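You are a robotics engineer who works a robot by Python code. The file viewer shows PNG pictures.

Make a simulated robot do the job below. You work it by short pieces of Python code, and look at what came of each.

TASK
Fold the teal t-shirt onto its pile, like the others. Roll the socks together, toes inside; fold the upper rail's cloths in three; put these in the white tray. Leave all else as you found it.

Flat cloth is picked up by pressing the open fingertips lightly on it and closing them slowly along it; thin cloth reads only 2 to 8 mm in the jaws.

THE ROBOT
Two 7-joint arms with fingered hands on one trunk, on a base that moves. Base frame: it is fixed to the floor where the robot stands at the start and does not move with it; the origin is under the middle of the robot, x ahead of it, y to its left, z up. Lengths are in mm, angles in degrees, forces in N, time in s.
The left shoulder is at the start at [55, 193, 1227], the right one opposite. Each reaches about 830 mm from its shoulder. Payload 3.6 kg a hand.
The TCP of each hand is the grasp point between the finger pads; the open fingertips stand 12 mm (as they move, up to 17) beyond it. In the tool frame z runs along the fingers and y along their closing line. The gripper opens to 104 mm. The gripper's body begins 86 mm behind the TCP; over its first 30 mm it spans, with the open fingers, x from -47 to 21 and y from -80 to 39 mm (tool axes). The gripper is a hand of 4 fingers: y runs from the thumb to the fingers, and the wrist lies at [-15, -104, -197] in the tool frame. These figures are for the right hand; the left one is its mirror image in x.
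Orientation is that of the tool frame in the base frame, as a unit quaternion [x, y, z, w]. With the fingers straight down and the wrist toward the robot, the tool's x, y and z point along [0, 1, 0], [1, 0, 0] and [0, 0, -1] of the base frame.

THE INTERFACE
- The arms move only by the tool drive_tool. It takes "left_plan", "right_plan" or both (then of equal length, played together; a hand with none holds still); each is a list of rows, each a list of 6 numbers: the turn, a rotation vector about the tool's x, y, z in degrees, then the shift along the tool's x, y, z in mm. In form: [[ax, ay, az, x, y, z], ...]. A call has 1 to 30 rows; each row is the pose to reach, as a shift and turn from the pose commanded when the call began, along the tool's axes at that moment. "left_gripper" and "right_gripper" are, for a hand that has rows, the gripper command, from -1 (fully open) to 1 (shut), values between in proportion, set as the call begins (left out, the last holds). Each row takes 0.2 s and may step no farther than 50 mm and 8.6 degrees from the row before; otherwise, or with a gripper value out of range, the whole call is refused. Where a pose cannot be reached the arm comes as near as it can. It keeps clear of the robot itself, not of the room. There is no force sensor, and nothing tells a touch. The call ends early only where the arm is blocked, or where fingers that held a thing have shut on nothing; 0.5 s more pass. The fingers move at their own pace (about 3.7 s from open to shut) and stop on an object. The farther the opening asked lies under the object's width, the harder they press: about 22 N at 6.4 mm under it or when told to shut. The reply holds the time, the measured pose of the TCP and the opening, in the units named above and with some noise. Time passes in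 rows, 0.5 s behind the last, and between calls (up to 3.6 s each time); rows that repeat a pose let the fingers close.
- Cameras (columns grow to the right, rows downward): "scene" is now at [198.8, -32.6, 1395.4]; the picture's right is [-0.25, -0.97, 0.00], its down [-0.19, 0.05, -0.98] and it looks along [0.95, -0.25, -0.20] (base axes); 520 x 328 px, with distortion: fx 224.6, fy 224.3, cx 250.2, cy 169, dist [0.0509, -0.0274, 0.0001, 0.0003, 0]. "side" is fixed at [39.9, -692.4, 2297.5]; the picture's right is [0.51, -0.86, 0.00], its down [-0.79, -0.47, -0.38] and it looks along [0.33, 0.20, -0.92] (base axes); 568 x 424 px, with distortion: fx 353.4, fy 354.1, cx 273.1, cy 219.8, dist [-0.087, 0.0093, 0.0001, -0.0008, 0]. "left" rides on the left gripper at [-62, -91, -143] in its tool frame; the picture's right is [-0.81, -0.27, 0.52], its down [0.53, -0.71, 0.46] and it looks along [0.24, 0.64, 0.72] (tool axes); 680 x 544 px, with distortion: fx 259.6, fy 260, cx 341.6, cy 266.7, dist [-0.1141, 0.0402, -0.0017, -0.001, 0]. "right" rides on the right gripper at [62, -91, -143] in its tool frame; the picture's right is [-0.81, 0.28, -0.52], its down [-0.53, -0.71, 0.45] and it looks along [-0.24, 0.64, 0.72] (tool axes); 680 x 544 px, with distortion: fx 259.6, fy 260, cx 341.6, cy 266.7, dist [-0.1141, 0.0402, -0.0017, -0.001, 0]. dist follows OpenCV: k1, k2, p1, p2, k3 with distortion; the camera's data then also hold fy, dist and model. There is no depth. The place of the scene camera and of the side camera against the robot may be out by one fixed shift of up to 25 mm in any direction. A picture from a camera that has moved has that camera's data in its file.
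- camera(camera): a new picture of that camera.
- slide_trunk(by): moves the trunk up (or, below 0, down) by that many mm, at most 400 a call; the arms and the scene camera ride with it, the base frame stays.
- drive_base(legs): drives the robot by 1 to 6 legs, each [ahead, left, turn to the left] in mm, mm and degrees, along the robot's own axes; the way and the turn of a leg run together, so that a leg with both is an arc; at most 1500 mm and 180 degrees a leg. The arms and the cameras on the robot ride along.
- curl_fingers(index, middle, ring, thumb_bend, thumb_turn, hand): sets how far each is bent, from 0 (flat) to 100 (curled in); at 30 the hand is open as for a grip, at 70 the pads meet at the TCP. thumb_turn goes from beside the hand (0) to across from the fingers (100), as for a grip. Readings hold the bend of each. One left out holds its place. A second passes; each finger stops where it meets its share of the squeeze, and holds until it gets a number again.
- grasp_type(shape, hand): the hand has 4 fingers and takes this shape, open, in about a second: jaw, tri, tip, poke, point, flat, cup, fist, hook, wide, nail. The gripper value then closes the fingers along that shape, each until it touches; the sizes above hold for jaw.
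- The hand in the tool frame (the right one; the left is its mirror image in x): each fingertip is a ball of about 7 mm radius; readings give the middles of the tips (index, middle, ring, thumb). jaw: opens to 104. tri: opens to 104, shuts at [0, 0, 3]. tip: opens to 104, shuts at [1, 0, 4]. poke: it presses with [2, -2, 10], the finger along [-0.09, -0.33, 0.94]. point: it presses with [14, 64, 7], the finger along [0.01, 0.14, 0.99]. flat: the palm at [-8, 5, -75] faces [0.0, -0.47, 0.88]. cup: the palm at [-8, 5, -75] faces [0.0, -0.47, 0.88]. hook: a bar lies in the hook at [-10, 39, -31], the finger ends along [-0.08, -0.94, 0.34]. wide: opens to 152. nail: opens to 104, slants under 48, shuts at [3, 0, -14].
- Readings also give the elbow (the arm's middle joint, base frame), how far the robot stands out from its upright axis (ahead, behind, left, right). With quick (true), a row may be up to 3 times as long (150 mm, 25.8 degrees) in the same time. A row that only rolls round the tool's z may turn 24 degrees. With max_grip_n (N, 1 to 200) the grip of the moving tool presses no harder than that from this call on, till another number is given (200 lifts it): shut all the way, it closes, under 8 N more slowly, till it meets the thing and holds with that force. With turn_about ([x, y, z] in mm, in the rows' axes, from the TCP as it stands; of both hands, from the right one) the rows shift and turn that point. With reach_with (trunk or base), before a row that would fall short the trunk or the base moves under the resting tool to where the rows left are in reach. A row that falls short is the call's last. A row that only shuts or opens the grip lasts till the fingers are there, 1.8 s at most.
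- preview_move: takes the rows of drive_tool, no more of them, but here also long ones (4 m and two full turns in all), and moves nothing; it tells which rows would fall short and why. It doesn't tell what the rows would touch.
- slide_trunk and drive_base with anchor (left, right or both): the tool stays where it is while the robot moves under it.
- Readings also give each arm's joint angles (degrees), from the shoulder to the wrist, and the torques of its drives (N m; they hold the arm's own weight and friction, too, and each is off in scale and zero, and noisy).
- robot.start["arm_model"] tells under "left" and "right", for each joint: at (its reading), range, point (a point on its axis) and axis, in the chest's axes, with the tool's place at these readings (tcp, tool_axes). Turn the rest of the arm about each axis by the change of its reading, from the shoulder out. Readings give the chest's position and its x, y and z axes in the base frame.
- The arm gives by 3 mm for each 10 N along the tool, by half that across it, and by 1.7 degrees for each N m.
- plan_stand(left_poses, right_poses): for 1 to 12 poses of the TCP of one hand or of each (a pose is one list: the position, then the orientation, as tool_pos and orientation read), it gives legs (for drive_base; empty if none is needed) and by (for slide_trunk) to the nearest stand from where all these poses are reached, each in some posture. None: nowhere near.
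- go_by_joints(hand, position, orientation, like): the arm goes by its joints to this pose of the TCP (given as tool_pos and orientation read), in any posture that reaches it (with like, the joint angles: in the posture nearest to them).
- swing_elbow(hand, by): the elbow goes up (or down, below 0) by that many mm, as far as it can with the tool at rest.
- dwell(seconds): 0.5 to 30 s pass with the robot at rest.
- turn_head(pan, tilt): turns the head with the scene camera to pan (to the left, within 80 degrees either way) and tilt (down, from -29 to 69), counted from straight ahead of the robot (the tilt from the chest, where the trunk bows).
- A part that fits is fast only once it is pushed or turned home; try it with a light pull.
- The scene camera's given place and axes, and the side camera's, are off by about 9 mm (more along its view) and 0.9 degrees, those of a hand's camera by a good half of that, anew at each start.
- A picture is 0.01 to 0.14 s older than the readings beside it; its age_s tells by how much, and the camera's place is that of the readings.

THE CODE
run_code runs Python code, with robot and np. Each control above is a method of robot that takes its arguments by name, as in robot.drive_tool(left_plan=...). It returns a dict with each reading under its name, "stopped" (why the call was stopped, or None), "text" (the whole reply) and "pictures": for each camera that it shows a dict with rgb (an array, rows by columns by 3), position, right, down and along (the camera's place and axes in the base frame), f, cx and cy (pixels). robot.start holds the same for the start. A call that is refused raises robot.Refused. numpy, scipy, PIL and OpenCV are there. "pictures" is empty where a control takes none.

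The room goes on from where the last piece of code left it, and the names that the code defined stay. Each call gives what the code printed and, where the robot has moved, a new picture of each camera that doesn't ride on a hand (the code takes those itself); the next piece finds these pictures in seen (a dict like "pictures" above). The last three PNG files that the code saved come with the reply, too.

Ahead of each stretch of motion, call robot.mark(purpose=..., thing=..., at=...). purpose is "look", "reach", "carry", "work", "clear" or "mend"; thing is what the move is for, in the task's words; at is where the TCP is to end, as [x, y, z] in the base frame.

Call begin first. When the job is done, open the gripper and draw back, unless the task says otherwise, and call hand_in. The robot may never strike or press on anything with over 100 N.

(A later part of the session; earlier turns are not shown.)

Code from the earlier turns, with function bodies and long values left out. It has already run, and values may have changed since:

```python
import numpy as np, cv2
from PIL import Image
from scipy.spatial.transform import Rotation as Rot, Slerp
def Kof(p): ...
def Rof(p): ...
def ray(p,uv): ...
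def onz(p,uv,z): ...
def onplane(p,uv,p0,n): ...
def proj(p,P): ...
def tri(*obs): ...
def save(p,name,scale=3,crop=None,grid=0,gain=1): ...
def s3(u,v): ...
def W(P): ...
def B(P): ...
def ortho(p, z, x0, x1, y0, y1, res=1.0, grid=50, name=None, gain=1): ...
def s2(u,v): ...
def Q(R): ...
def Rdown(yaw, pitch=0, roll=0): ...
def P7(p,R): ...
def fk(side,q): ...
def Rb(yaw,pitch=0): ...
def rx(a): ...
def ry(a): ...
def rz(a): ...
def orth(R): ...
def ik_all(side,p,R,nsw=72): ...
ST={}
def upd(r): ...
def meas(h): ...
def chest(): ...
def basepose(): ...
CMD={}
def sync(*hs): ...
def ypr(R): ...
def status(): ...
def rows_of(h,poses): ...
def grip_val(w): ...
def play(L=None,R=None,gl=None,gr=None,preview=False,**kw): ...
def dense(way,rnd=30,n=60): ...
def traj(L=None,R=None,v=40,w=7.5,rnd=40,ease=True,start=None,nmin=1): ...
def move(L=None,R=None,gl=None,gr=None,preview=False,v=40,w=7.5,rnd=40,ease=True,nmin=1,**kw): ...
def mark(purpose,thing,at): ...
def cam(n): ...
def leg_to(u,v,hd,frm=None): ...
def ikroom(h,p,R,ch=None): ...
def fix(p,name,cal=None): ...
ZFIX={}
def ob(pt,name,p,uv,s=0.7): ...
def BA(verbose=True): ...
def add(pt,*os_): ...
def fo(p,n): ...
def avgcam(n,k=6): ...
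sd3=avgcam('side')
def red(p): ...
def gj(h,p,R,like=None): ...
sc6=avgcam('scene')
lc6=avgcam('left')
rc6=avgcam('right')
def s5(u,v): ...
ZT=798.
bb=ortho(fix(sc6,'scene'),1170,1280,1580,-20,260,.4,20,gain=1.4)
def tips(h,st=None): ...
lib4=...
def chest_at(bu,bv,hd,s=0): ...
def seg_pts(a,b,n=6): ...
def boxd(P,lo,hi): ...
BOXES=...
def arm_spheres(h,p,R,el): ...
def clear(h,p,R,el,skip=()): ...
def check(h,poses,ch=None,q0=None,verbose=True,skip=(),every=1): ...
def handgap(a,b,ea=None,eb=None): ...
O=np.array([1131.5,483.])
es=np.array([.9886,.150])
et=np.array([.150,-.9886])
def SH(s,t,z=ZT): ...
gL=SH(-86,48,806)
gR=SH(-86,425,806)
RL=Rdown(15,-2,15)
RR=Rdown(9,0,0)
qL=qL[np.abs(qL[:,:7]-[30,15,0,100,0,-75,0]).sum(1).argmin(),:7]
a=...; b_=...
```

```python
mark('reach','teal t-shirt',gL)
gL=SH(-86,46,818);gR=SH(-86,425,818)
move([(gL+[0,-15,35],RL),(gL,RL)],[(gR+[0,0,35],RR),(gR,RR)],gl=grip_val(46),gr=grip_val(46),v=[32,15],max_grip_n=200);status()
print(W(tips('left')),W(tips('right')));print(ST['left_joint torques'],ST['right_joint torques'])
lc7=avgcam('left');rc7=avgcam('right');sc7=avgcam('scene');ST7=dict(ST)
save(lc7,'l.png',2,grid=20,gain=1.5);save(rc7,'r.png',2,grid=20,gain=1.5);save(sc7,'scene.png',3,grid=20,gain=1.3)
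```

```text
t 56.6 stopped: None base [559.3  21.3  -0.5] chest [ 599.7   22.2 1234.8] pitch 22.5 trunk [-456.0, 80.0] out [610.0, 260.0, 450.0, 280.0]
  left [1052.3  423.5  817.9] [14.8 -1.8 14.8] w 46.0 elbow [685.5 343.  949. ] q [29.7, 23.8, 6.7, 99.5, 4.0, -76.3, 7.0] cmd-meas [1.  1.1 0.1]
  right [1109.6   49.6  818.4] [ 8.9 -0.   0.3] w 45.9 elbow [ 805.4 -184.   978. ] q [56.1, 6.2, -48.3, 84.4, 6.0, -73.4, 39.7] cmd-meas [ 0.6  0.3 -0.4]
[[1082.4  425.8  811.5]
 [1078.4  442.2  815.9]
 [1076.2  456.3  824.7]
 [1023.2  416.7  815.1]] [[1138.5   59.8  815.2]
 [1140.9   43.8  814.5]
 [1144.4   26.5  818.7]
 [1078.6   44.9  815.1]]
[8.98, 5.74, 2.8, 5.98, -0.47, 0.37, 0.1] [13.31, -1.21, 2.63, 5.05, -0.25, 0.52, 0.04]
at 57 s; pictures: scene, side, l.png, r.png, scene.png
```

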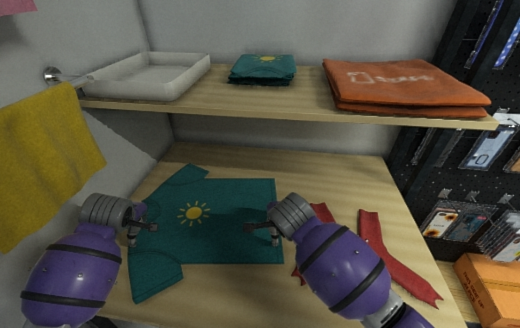

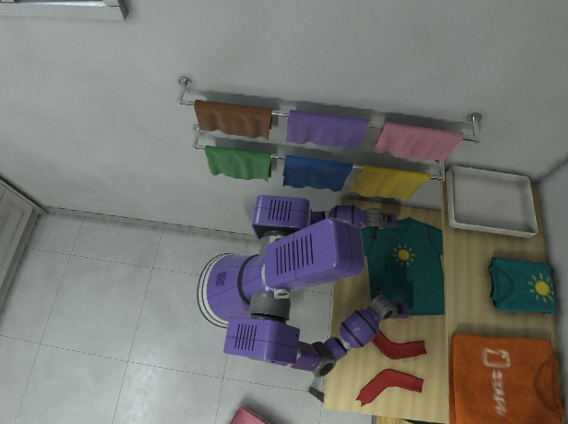

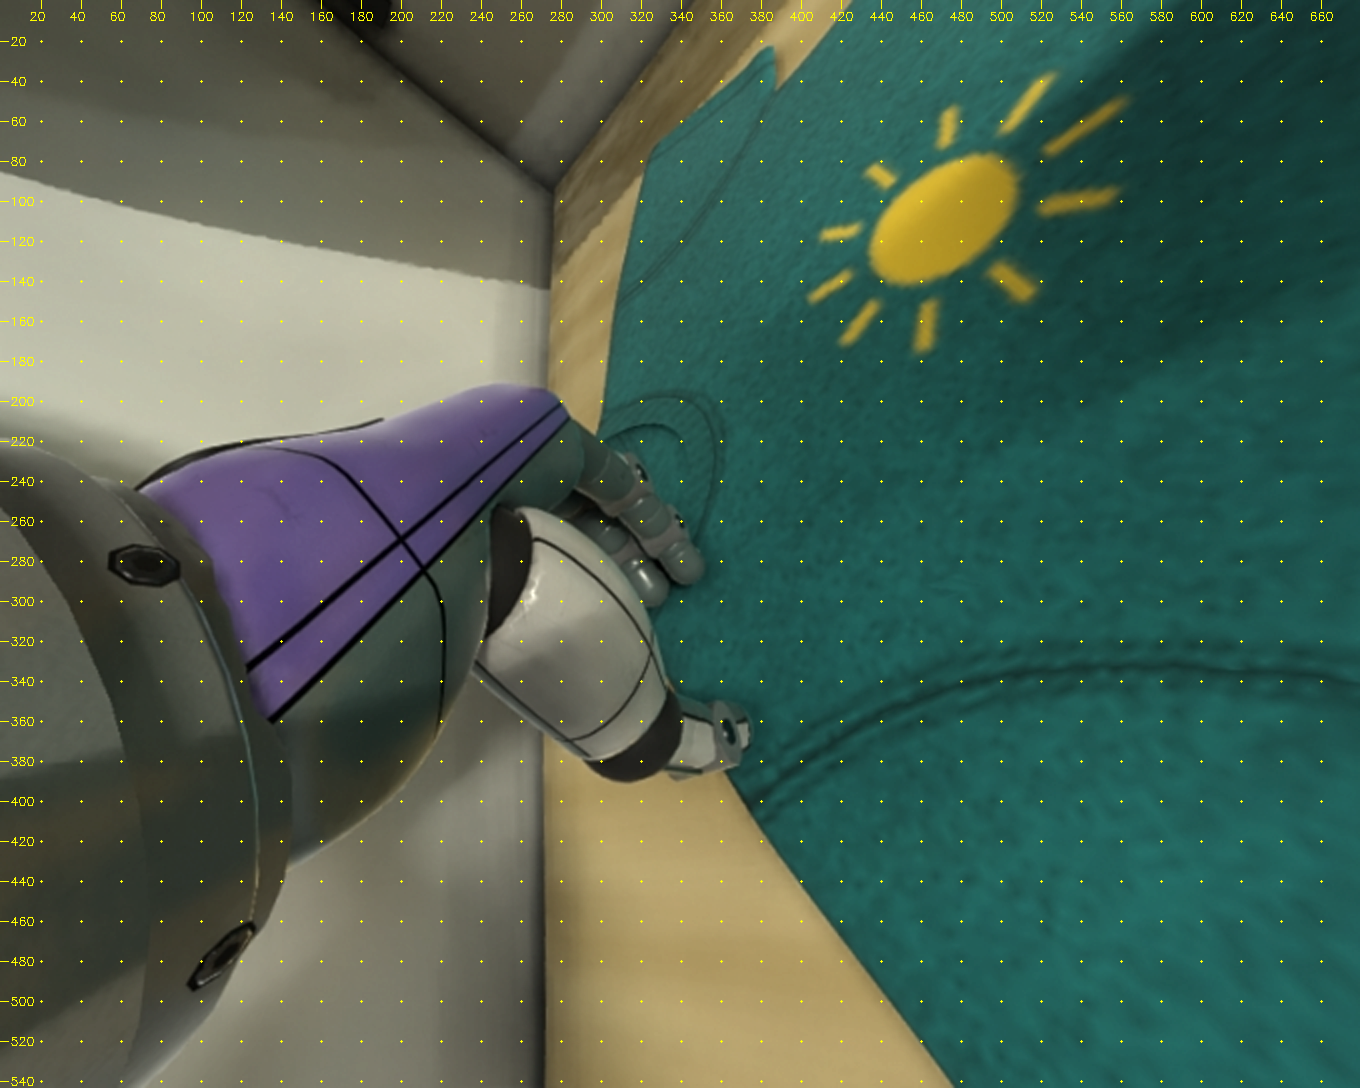

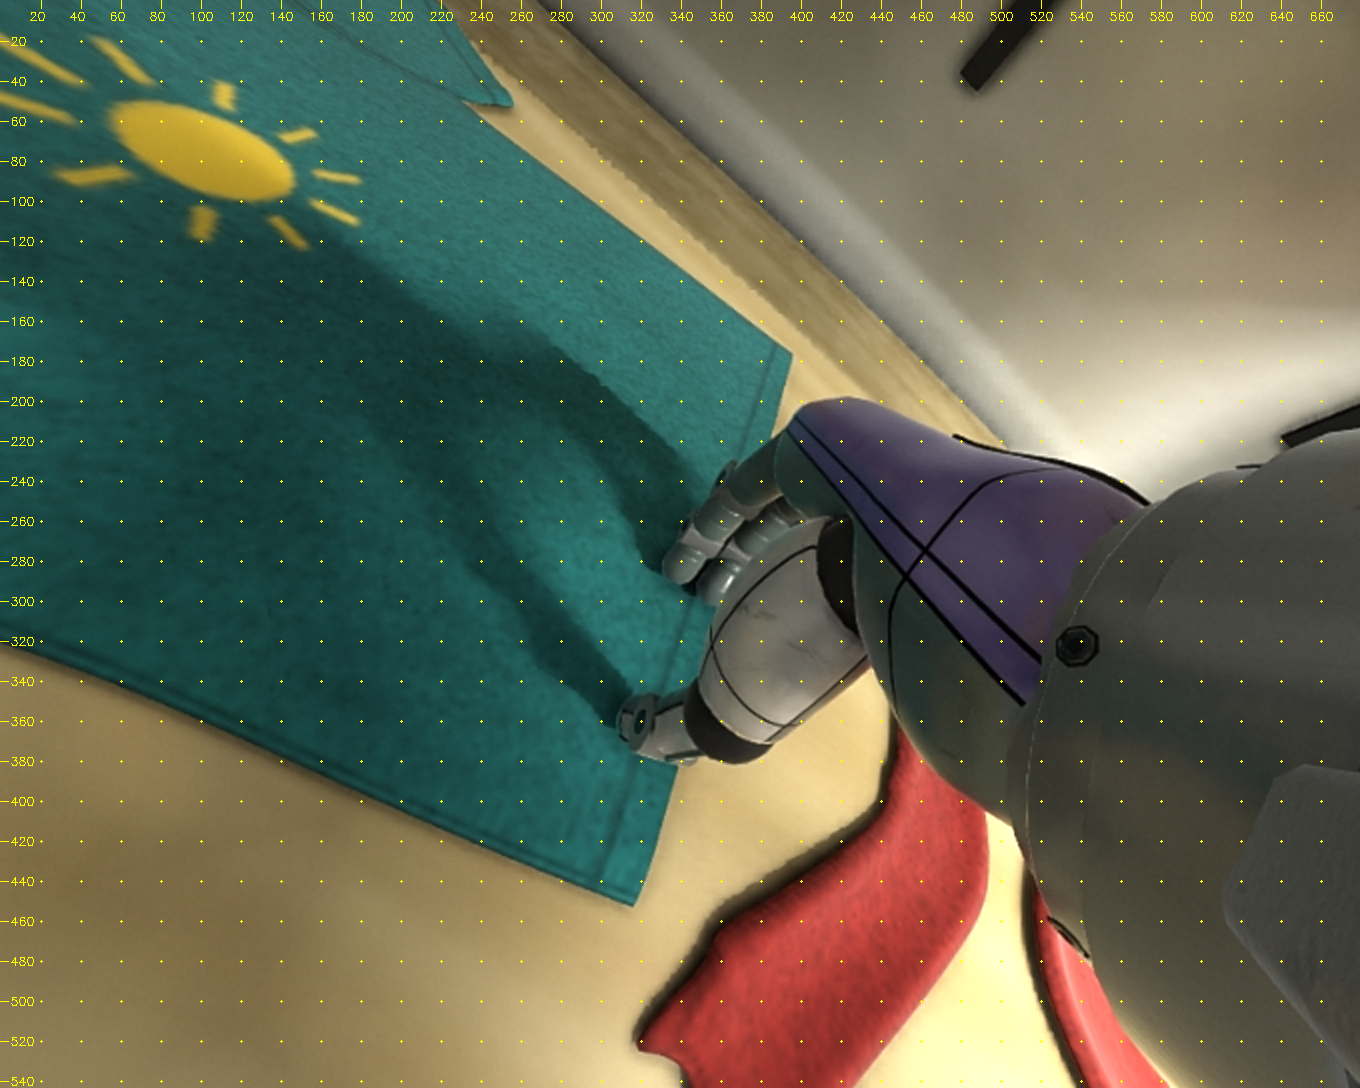

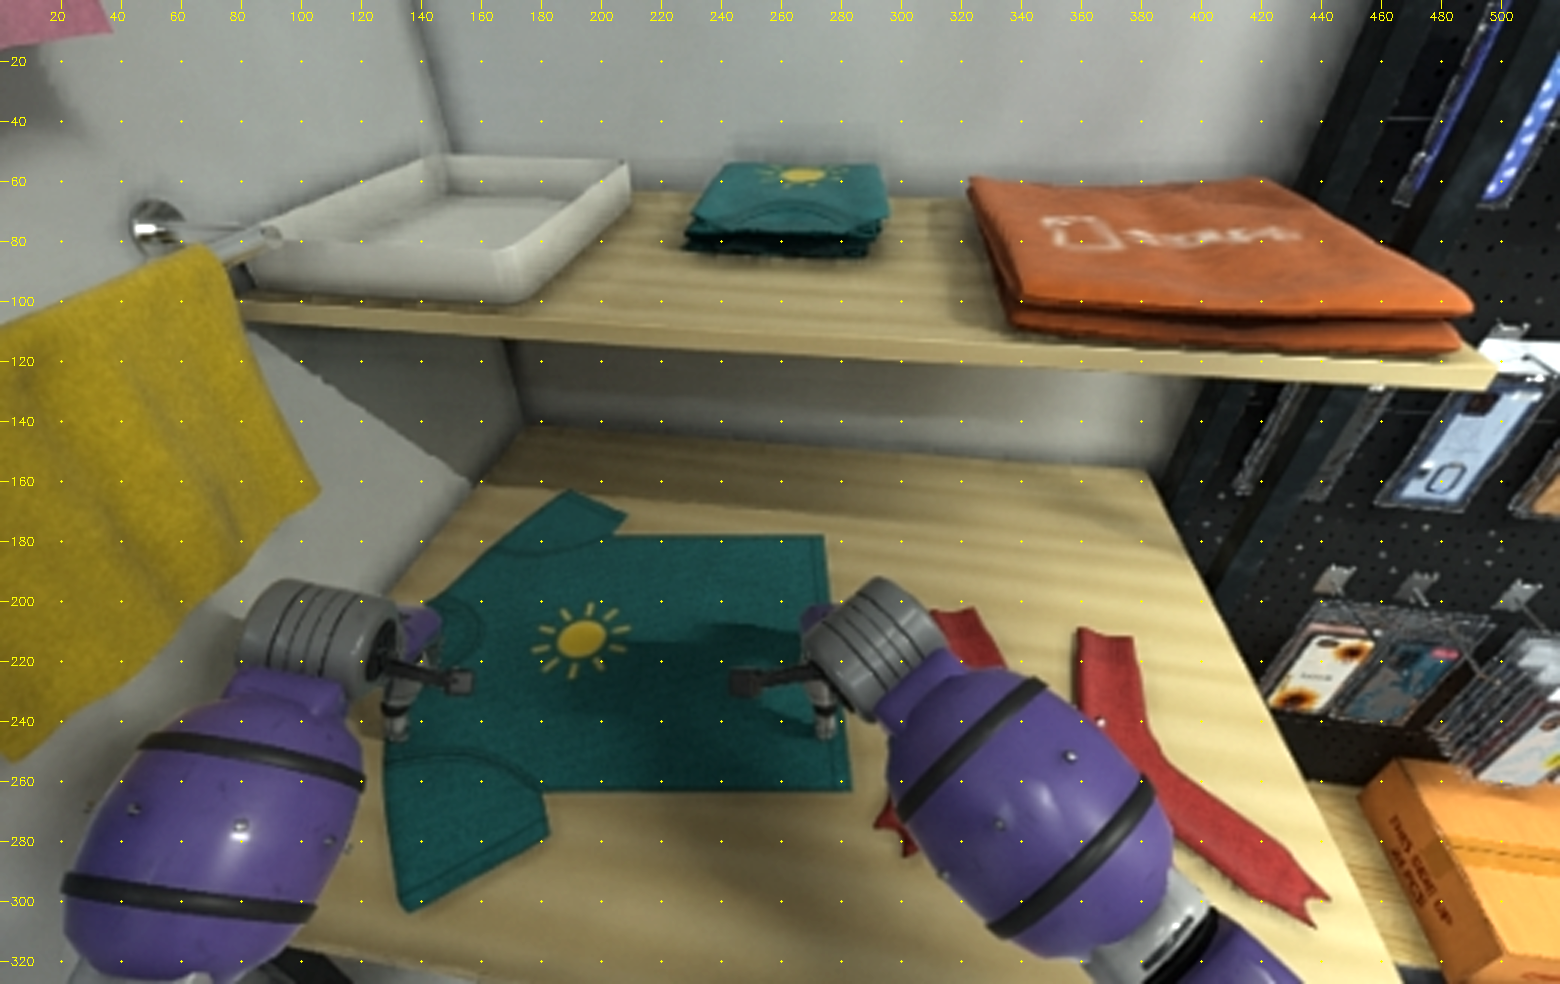

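```python
L7=('left',lc7);R7=('right',rc7);C7=('scene',sc7)
add('sun',(*L7,s2(944,219)),(*R7,s2(202,151)),(*C7,s3(582,637)))
add('hemN',(*R7,s2(634,906)));add('hemF',(*R7,s2(793,355)))
add('slvF',(*L7,s2(652,149)));add('slvN',(*C7,s3(405,912)))
add('slvF2',(*L7,s2(772,45)),(*R7,s2(514,104)),(*C7,s3(627,513)));ZFIX['slvF2']='T'
X=BA()
RL=Rdown(15,1.5,14);RR=Rdown(9,0,0)
gL=SH(-86,48,806);gR=SH(-86,423,805.5)
move([(gL,RL)],[(gR,RR)],v=5,ease=False);status()
print(W(tips('left')),W(tips('right')));print(ST['left_fingertips'],ST['right_fingertips']);print(ST['left_joint torques'],ST['right_joint torques'])
```

```text
scene [-0.55, -0.23, 0.88, -6.88, 9.37, -19.96]
side [0.31, -0.27, -0.11, 5.15, 8.69, 17.19]
left [0.15, -0.1, -0.1, -1.47, 1.89, 8.13]
right [-0.31, -0.05, 0.47, 2.8, -1.33, 1.61]
table z 799.5180533542731 rms 0.7822698706395077
  outlier tabNR right [190.2 122.8] [-0.1 -2.7]
  outlier loL scene [223.3 244. ] [-0.7 -3.3]
  outlier pinkTR side [463.  133.3] [0.2 2.5]
  outlier b2FR left [508.8  58.8] [-1.8 -1.4]
  outlier b2FR right [384.8 407.8] [-1.6  0.2]
t 57.7 stopped: None base [559.3  21.2  -0.5] chest [ 597.8   21.2 1235.2] pitch 22.3 trunk [-456.0, 80.0] out [610.0, 260.0, 450.0, 280.0]
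  left [1053.4  421.6  812.9] [15.   2.1 14.3] w 46.8 elbow [673.7 338.2 944. ] q [27.2, 22.7, 7.3, 100.3, 2.4, -71.1, 8.5] cmd-meas [ 0.3  1.  -6.9]
  right [1109.8   50.5  813. ] [8.9 0.3 0.2] w 46.3 elbow [ 803.9 -182.4  977. ] q [55.8, 5.8, -48.4, 83.0, 5.4, -72.1, 39.9] cmd-meas [ 0.2  1.4 -7.5]
[[1082.5  426.2  808.3]
 [1079.4  440.5  812.8]
 [1076.6  454.5  821.7]
 [1021.5  416.6  808.8]] [[1138.7   60.7  810. ]
 [1141.1   44.7  809.3]
 [1144.6   27.4  813.5]
 [1079.8   44.2  809.6]]
[[-4.5, 29.1, 4.7], [10.8, 30.0, 4.0], [26.8, 31.2, -1.0], [2.6, -32.3, 3.7]] [[5.6, 30.1, 3.2], [-10.6, 30.0, 3.8], [-28.2, 30.8, -0.4], [-1.7, -30.6, 3.2]]
[4.3, 4.0, 0.89, 1.89, 0.26, -0.53, 0.0] [7.38, -0.91, 0.49, 1.4, 0.44, -0.45, -0.07]
at 58 s; pictures: scene, side
```

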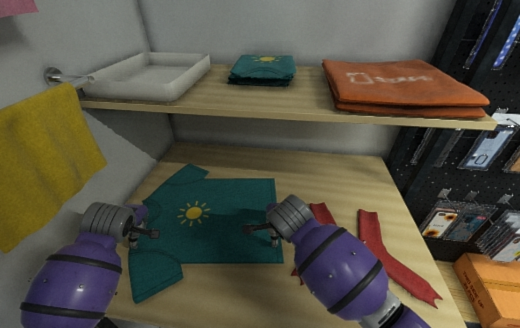

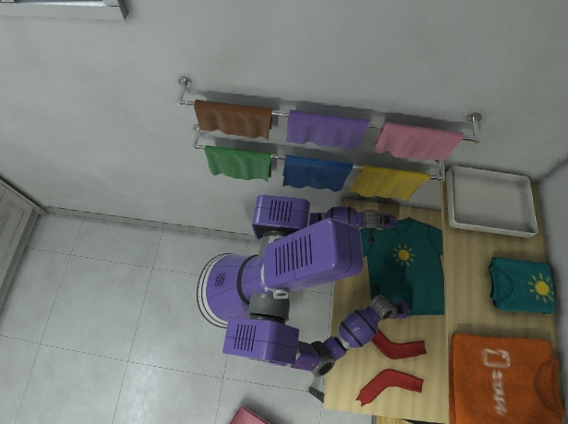

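```python
ZT=800.;ZC=813.
gL[2]=809;gR[2]=809
play([(gL,RL)]*10,[(gR,RR)]*10,gl=1,gr=1);status()
print(ST['left_fingertips'],ST['right_fingertips'])
def snap(g=1.4,sc_=True,k=3):
    global lcN,rcN,scN,sdN
    lcN=avgcam('left',k);rcN=avgcam('right',k);scN=avgcam('scene',k);sdN=avgcam('side',k)
    save(np.hstack([lcN['rgb'],rcN['rgb']]),'h.png',1.4,gain=g)
    if sc_: save(scN,'scene.png',3,gain=1.3)
snap(sc_=False);save(np.hstack([lcN['rgb'][200:450,220:520],rcN['rgb'][200:450,160:460]]),'z.png',3,gain=1.5)
```

```text
t 60.3 stopped: None base [559.3  21.3  -0.5] chest [ 598.8   22.  1234.8] pitch 22.4 trunk [-456.0, 80.0] out [590.0, 260.0, 440.0, 270.0]
  left [1053.6  421.7  813. ] [14.9  2.2 14. ] w 0.0 elbow [672.8 338.6 944. ] q [27.1, 22.7, 7.4, 100.6, 2.6, -71.1, 8.5] cmd-meas [ 0.  1. -4.]
  right [1108.8   51.9  813.2] [8.9 0.1 0.3] w 0.0 elbow [ 803.9 -182.4  976. ] q [55.8, 5.8, -48.4, 83.4, 5.5, -72.5, 39.8] cmd-meas [ 1.1  0.  -4.2]
[[-4.3, 9.0, 3.0], [11.9, 3.1, 5.0], [27.3, 0.8, 0.5], [0.8, -7.6, 2.4]] [[4.5, 4.3, 4.0], [-11.2, 1.8, 3.3], [-27.7, 0.3, 0.3], [-0.7, -12.2, 2.8]]
at 61 s; pictures: scene, side, h.png, z.png
```

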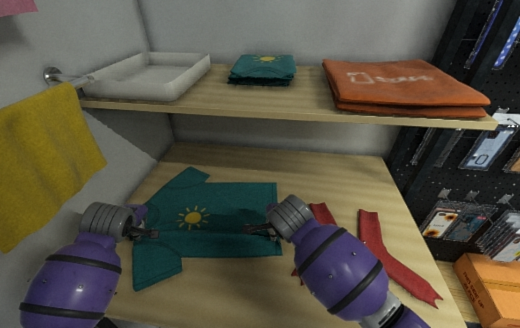

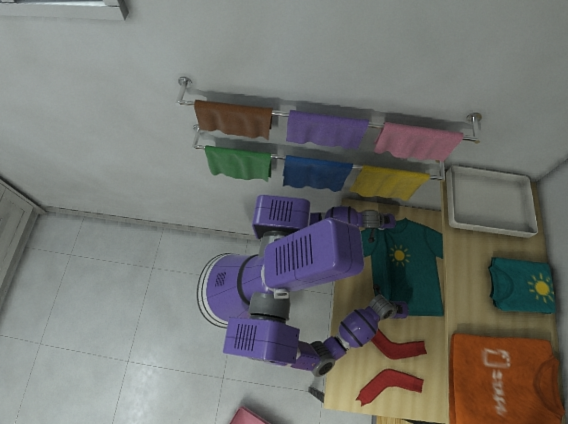

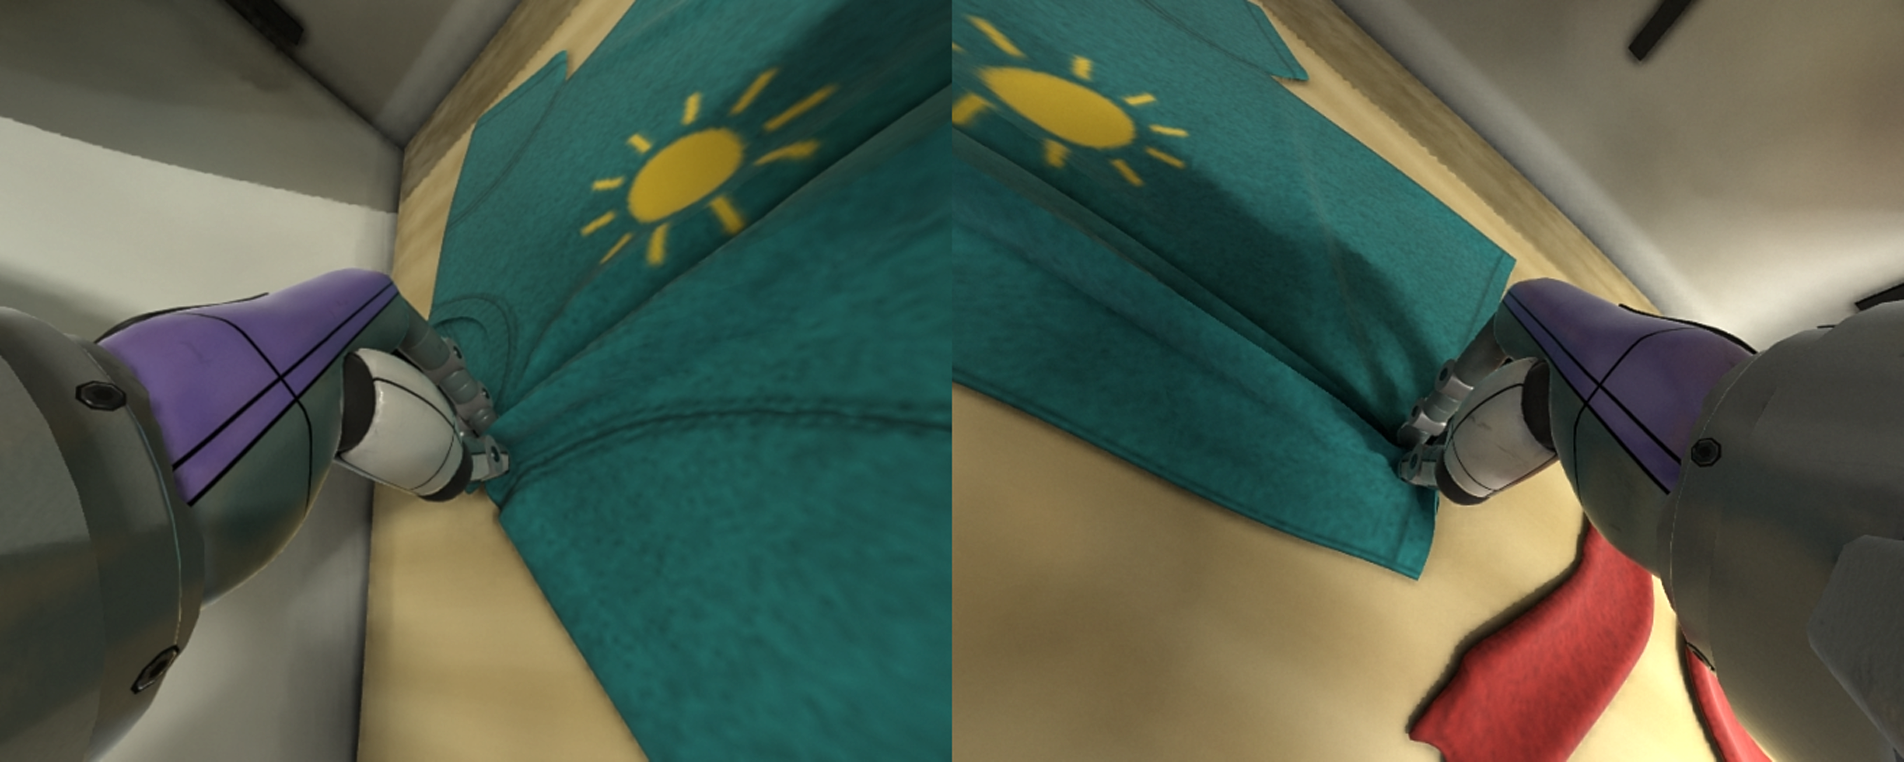

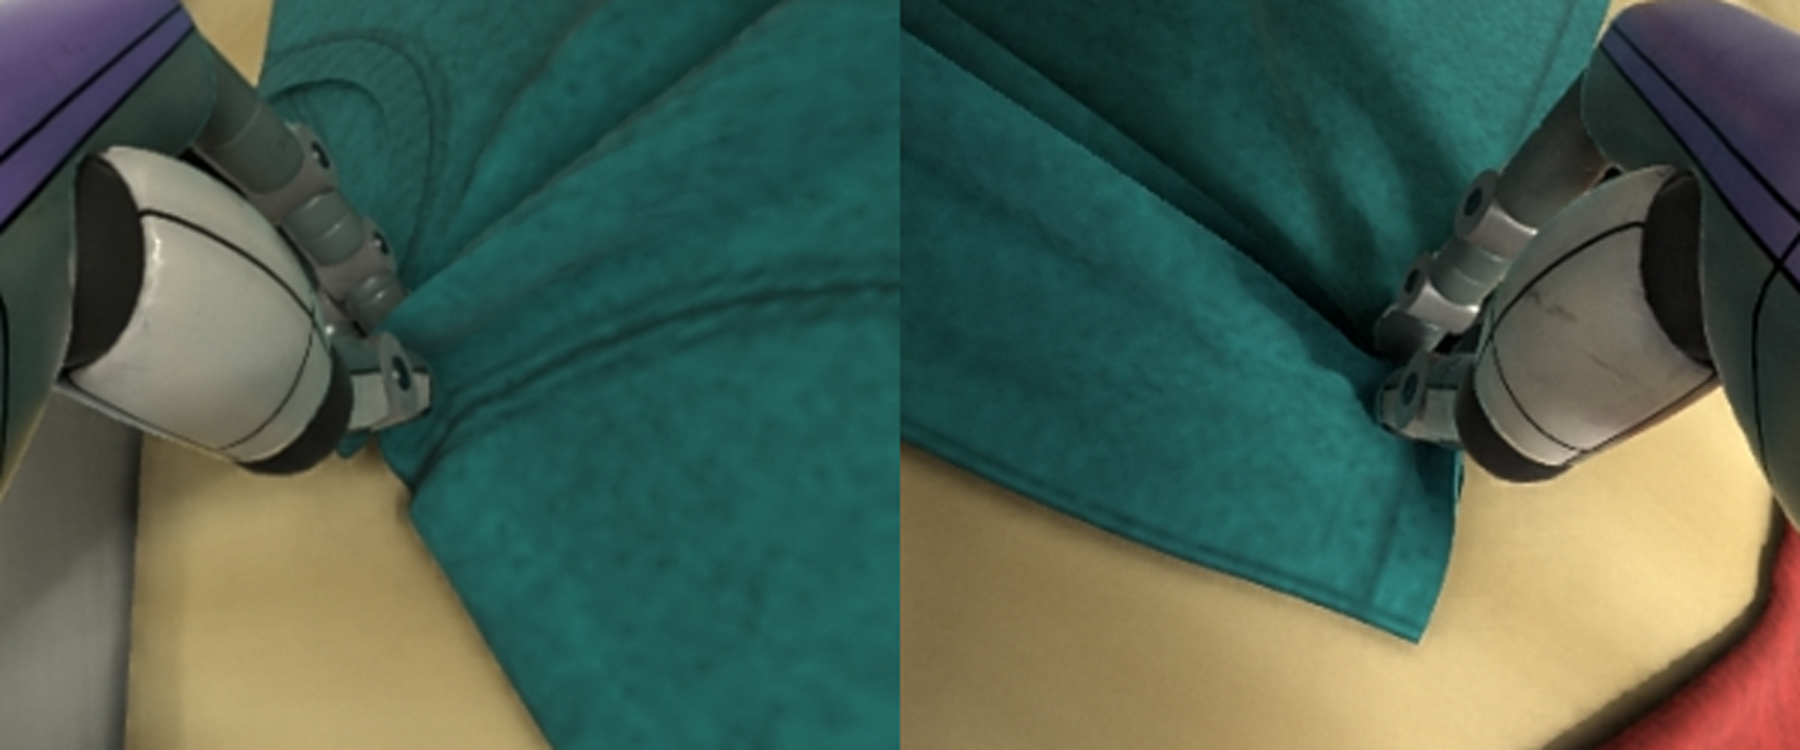

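```python
def pair(pl,ang,d,z=None):
    pl=np.array(pl,float);a=np.radians(ang);return pl+np.array([np.sin(a),-np.cos(a),0])*d
D=378
mark('work','teal t-shirt',[1070,375,960])
l1=np.array([1056,418,850.]);l2=np.array([1070,372,965.])
move([(l1,Rdown(15,4,14)),(l2,Rdown(12,15,12))],[(pair(l1,8,D-2),Rdown(9,3,0)),(pair(l2,5,D),Rdown(6,15,0))],v=[14,24]);status()
snap()
```

```text
t 63.5 stopped: None base [559.3  21.3  -0.5] chest [ 599.5   22.3 1235.2] pitch 22.4 trunk [-456.0, 80.0] out [580.0, 260.0, 390.0, 330.0]
  left [1068.5  370.6  965.4] [12.3 14.9 11.8] w 0.0 elbow [699.3 337.3 951. ] q [32.4, 22.7, 7.1, 123.3, 2.7, -85.7, 9.7] cmd-meas [ 1.5  1.4 -0.4]
  right [1102.2   -5.1  965.6] [ 6.  14.9 -0. ] w 0.0 elbow [ 805.2 -241.4  988. ] q [56.9, 16.5, -43.4, 114.2, 3.0, -86.8, 41.7] cmd-meas [ 0.8  0.6 -0.6]
at 64 s; pictures: scene, side, h.png, scene.png
```

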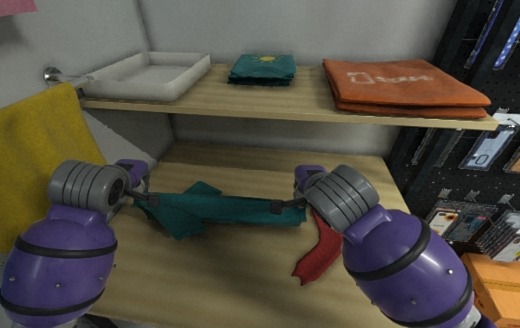

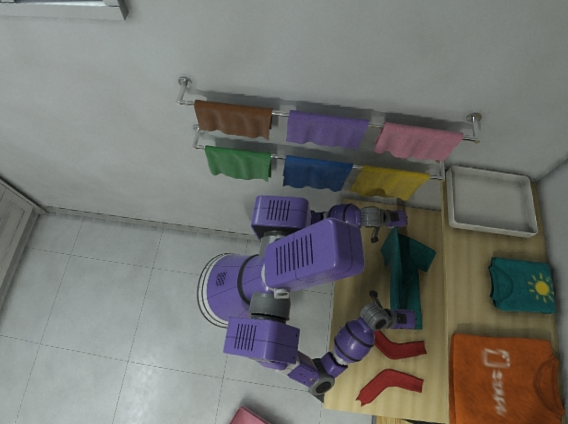

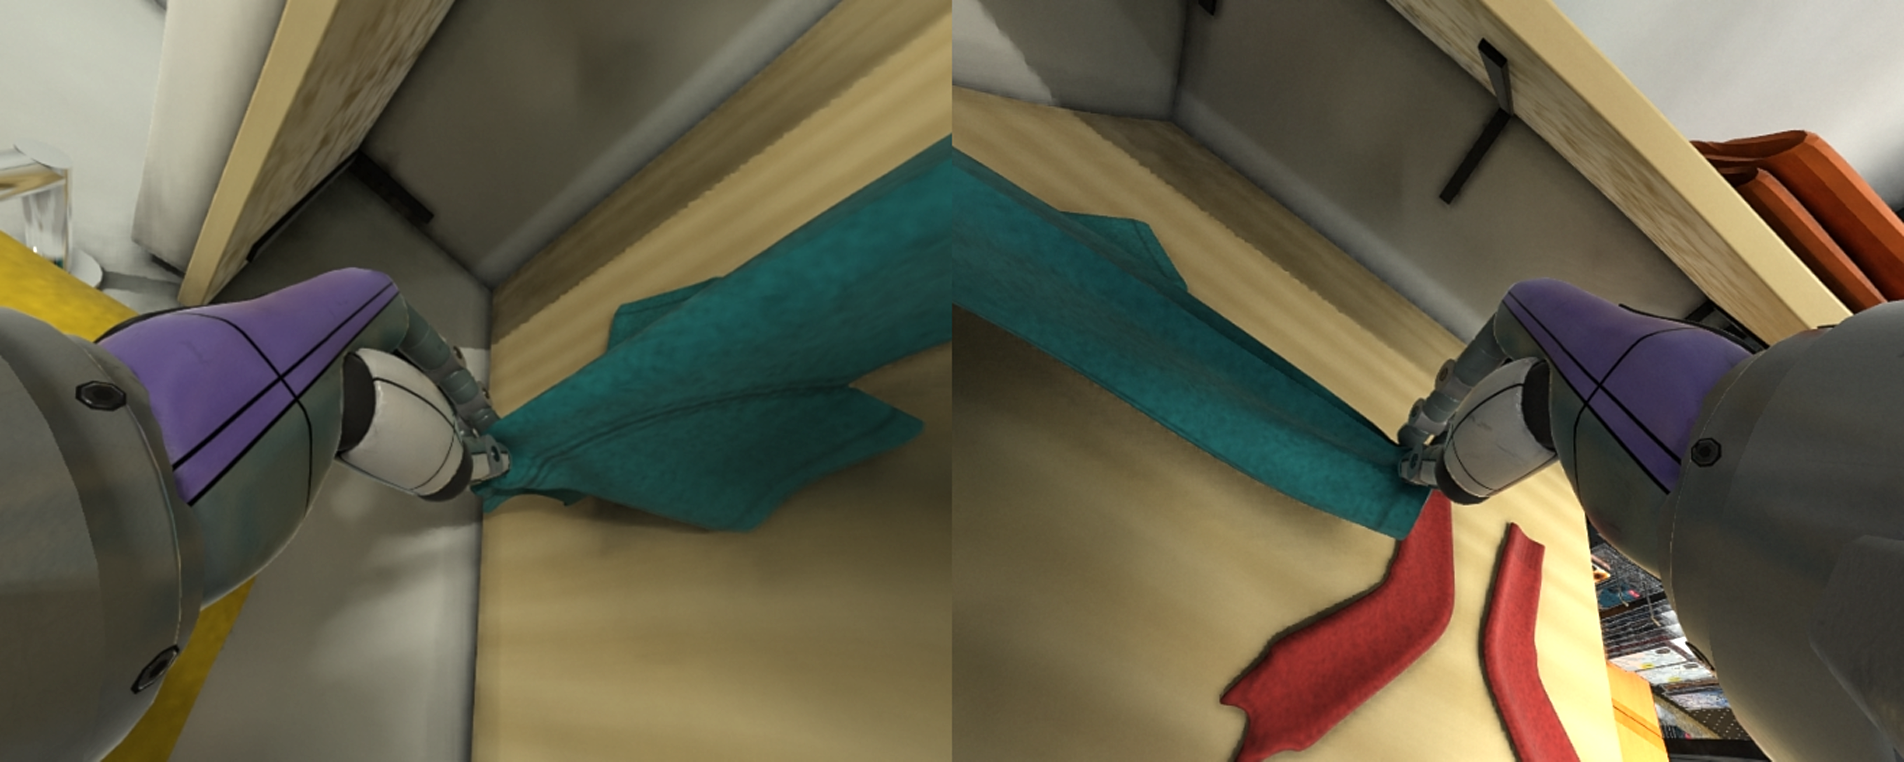

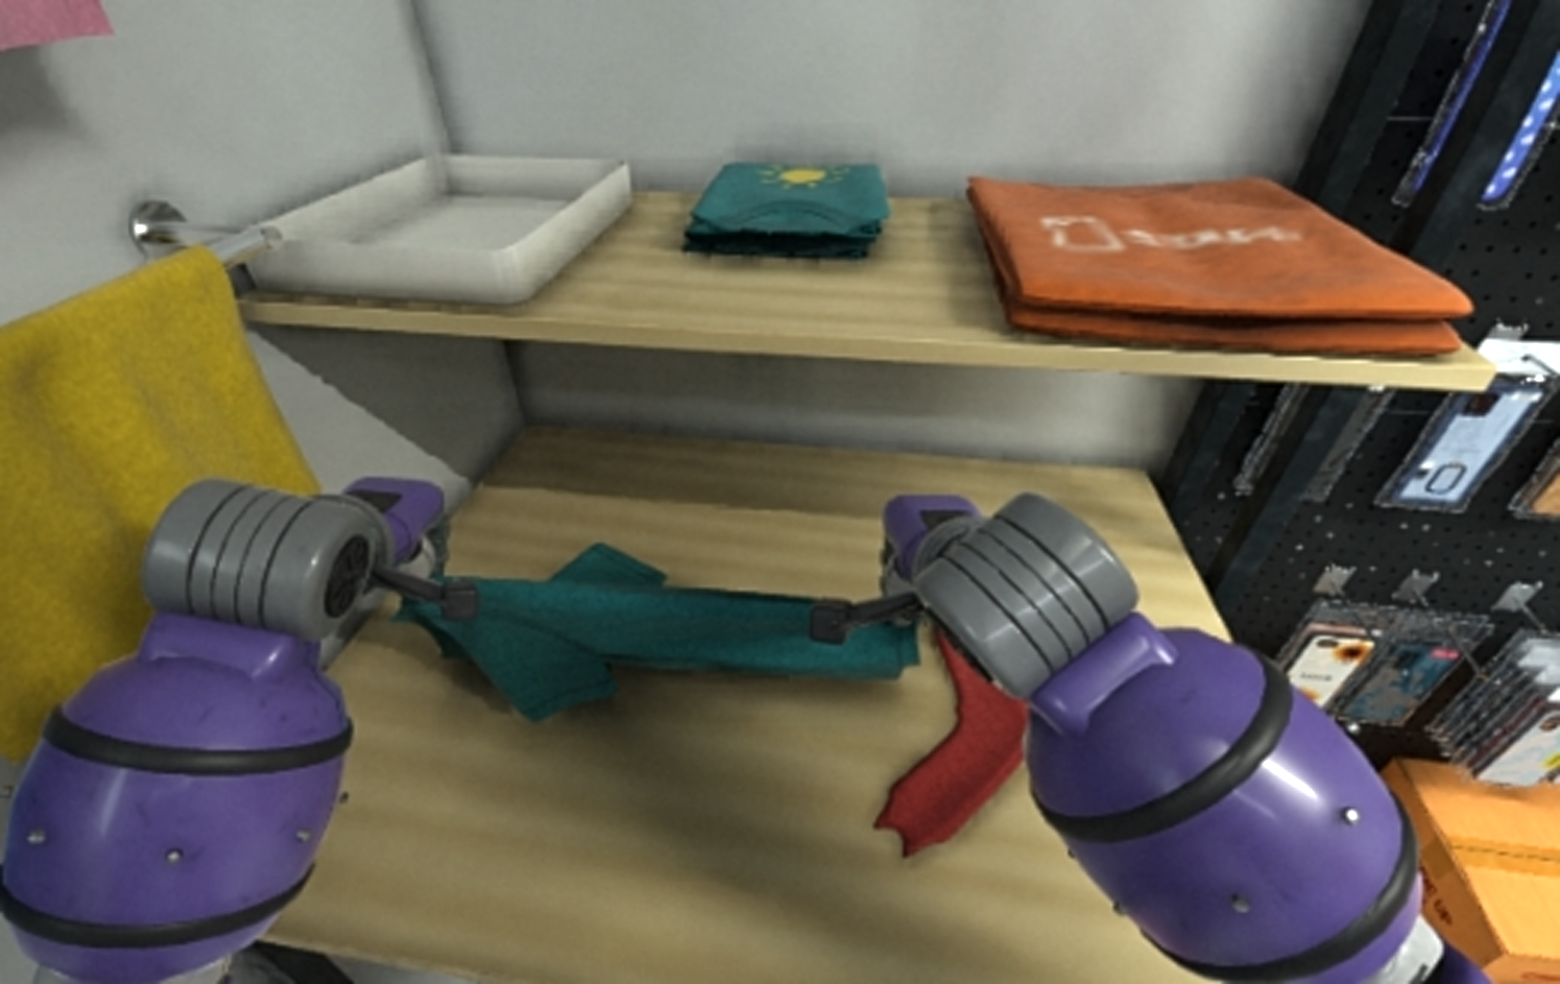

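```python
l3=np.array([1085,352,1060.]);l4=np.array([1100,345,1150.])
mark('work','teal t-shirt',l4)
move([(l3,Rdown(10,30,10)),(l4,Rdown(6,42,8))],[(pair(l3,2,D),Rdown(3,30,0)),(pair(l4,0,D),Rdown(0,42,0))],v=26);status()
snap()
```

```text
t 66.7 stopped: None base [559.3  21.3  -0.5] chest [ 599.6   22.2 1235.3] pitch 22.4 trunk [-456.0, 80.0] out [560.0, 260.0, 390.0, 340.0]
  left [1098.6  343.9 1150.4] [ 5.7 42.   8.2] w 0.0 elbow [751.  349.3 977. ] q [44.0, 24.8, 10.6, 134.3, 10.1, -79.6, 9.1] cmd-meas [ 1.4  1.1 -0.4]
  right [1098.9  -33.7 1150.4] [ 0.2 42.   0. ] w 0.0 elbow [ 840.6 -247.6 1023. ] q [65.9, 17.5, -41.6, 131.9, -11.3, -93.9, 42.2] cmd-meas [ 1.1  0.7 -0.4]
at 67 s; pictures: scene, side, h.png, scene.png
```

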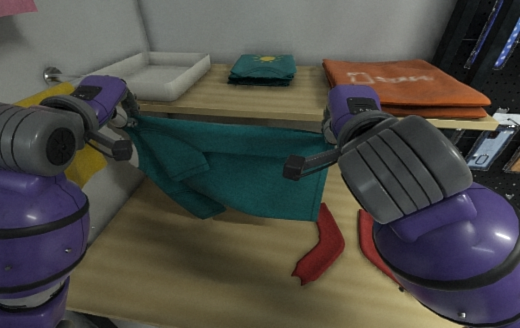

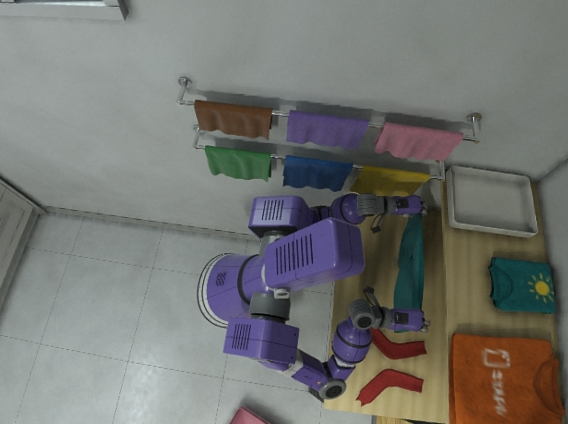

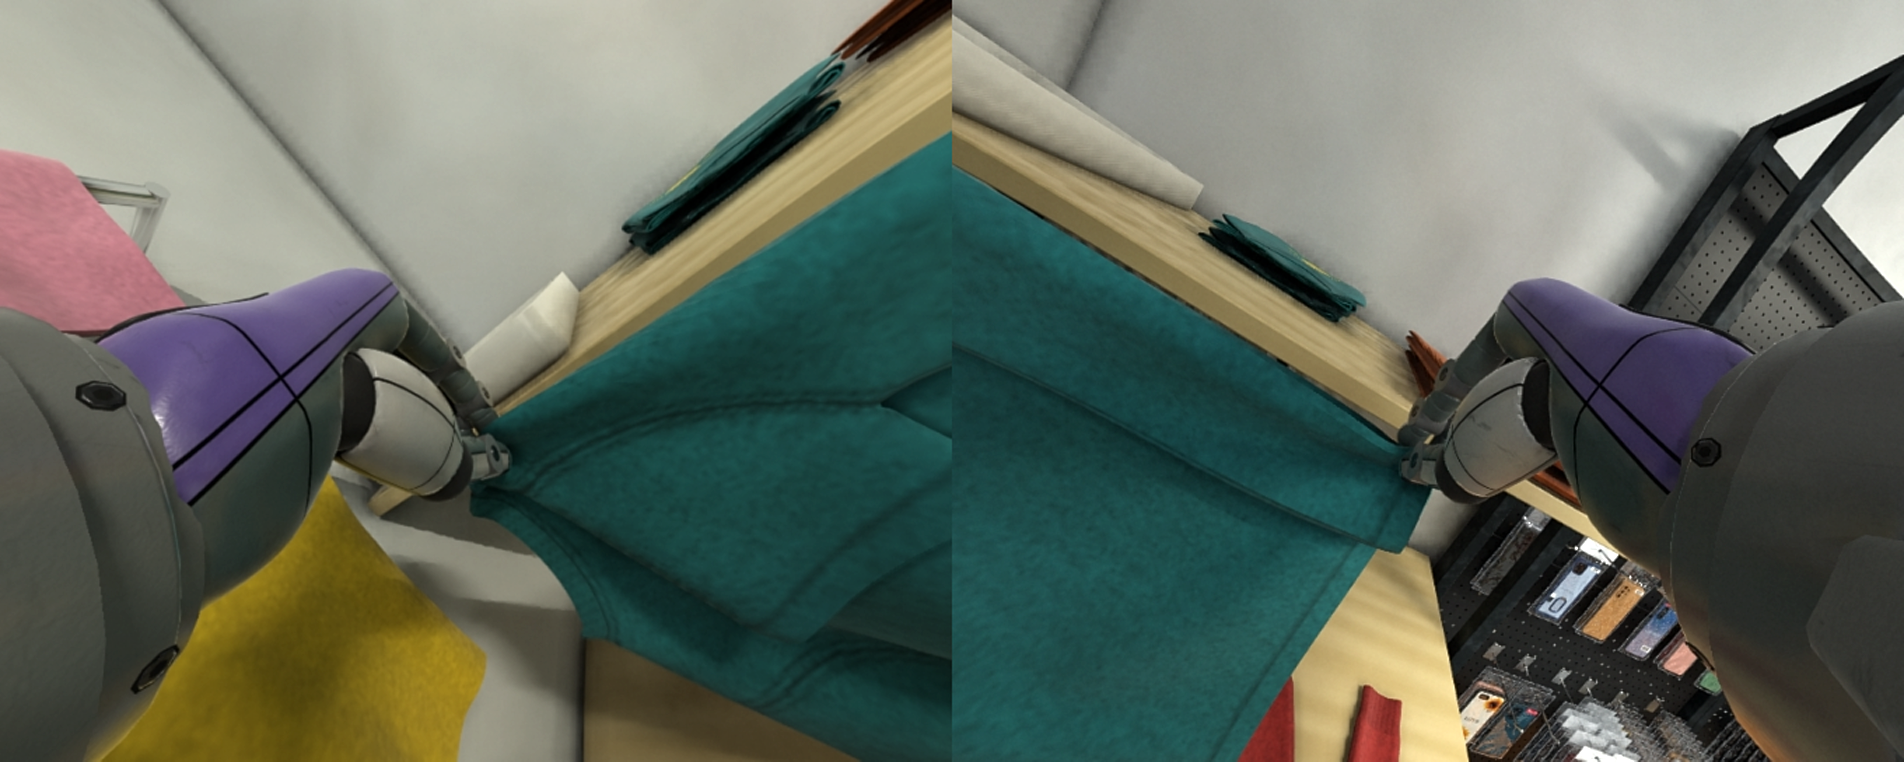

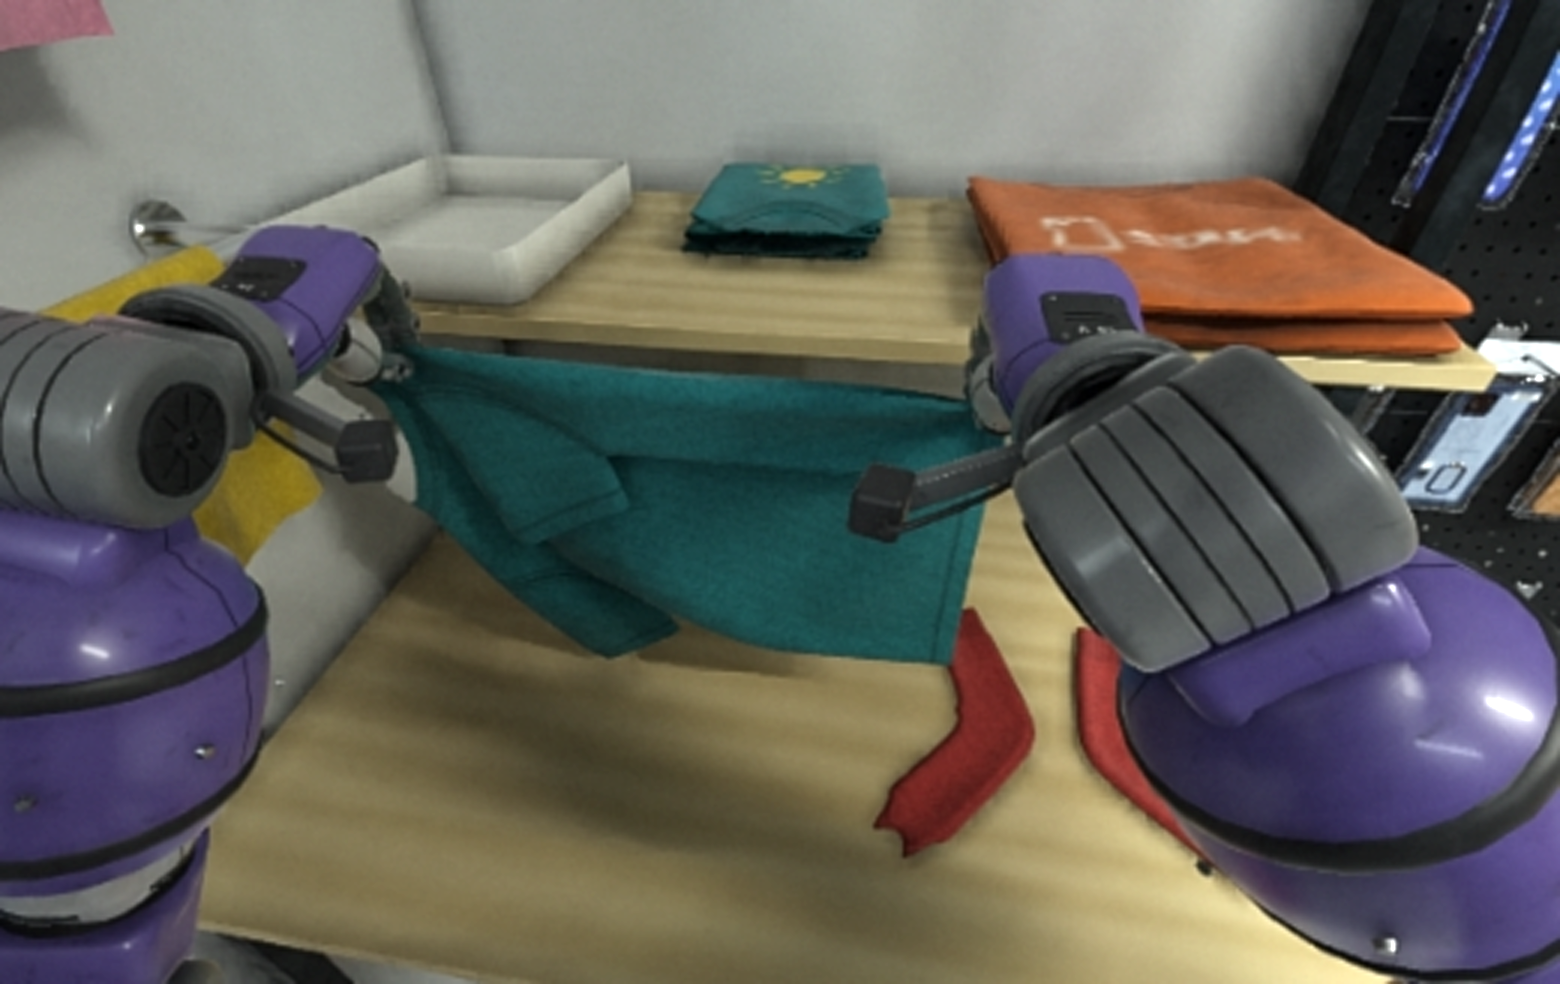

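```python
mark('work','teal t-shirt',[810,410,880])
r=upd(robot.drive_base(legs=[leg_to(275,35,0)]));sync();status()
pl=CMD['left'][0];D=378
l1=np.array([800,385,1010.]);l2=np.array([805,412,880.])
a,b_=traj([(l1,Rdown(10,22,12)),(l2,Rdown(12,5,14))],[(pair(l1,-1,D),Rdown(0,22,0)),(pair(l2,-3,D),Rdown(0,5,0))],v=30)
check('left',a,every=3);check('right',b_,every=3)
snap()
```

```text
t 69.6 stopped: None base [276.1  36.   -0.3] chest [ 311.2   35.8 1235.4] pitch 22.4 trunk [-456.0, 80.0] out [550.0, 260.0, 390.0, 340.0]
  left [ 808.2  360.5 1150.4] [ 6.1 42.   8.1] w 0.0 elbow [460.9 363.3 977. ] q [43.9, 24.8, 10.6, 134.3, 10.1, -79.6, 9.1] cmd-meas [0. 0. 0.]
  right [ 810.9  -17.2 1150.6] [ 0.4 42.   0. ] w 0.0 elbow [ 554.1 -232.9 1023. ] q [65.9, 17.5, -41.6, 131.8, -11.3, -93.8, 42.3] cmd-meas [0. 0. 0.]
l 0 [ 807.  363. 1137.] [ 6. 40.  8.] d 290 q [ 43.  25.  10. 134.  10. -80.  10.] el [455. 366. 975.] m 10 clr 34 low 7
l 3 [ 803.  377. 1056.] [ 9. 28. 11.] d 312 q [ 38.  24.   9. 129.   6. -82.   8.] el [433. 358. 962.] m 15 clr 34 low 4
l 6 [801. 392. 975.] [10. 17. 12.] d 352 q [ 35.  23.   7. 120.   4. -82.   8.] el [421. 354. 955.] m 24 clr 19 low 4
l 9 [804. 409. 894.] [12.  7. 14.] d 407 q [ 35.  24.   4. 106.   4. -79.   8.] el [423. 355. 956.] m 36 clr 20 low 3
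r 0 [ 809.  -15. 1137.] [ 0. 40.  0.] d 301 q [ 65.  17. -42. 131. -11. -94.  42.] el [ 550. -231. 1018.] m 13 clr 331 table 5
r 3 [ 799.   -1. 1056.] [ 0. 29.  0.] d 321 q [ 59.  16. -44. 127.  -9. -95.  44.] el [ 528. -222.  995.] m 17 clr 302 table 4
r 6 [791.  15. 975.] [ 0. 17.  0.] d 355 q [ 54.  14. -46. 119.  -7. -94.  46.] el [ 509. -212.  977.] m 21 clr 226 table 4
r 9 [786.  32. 894.] [0. 7. 0.] d 402 q [ 51.  11. -46. 108.  -3. -89.  47.] el [ 497. -196.  966.] m 26 clr 148 table 4
at 72 s; pictures: scene, side, h.png, scene.png
```

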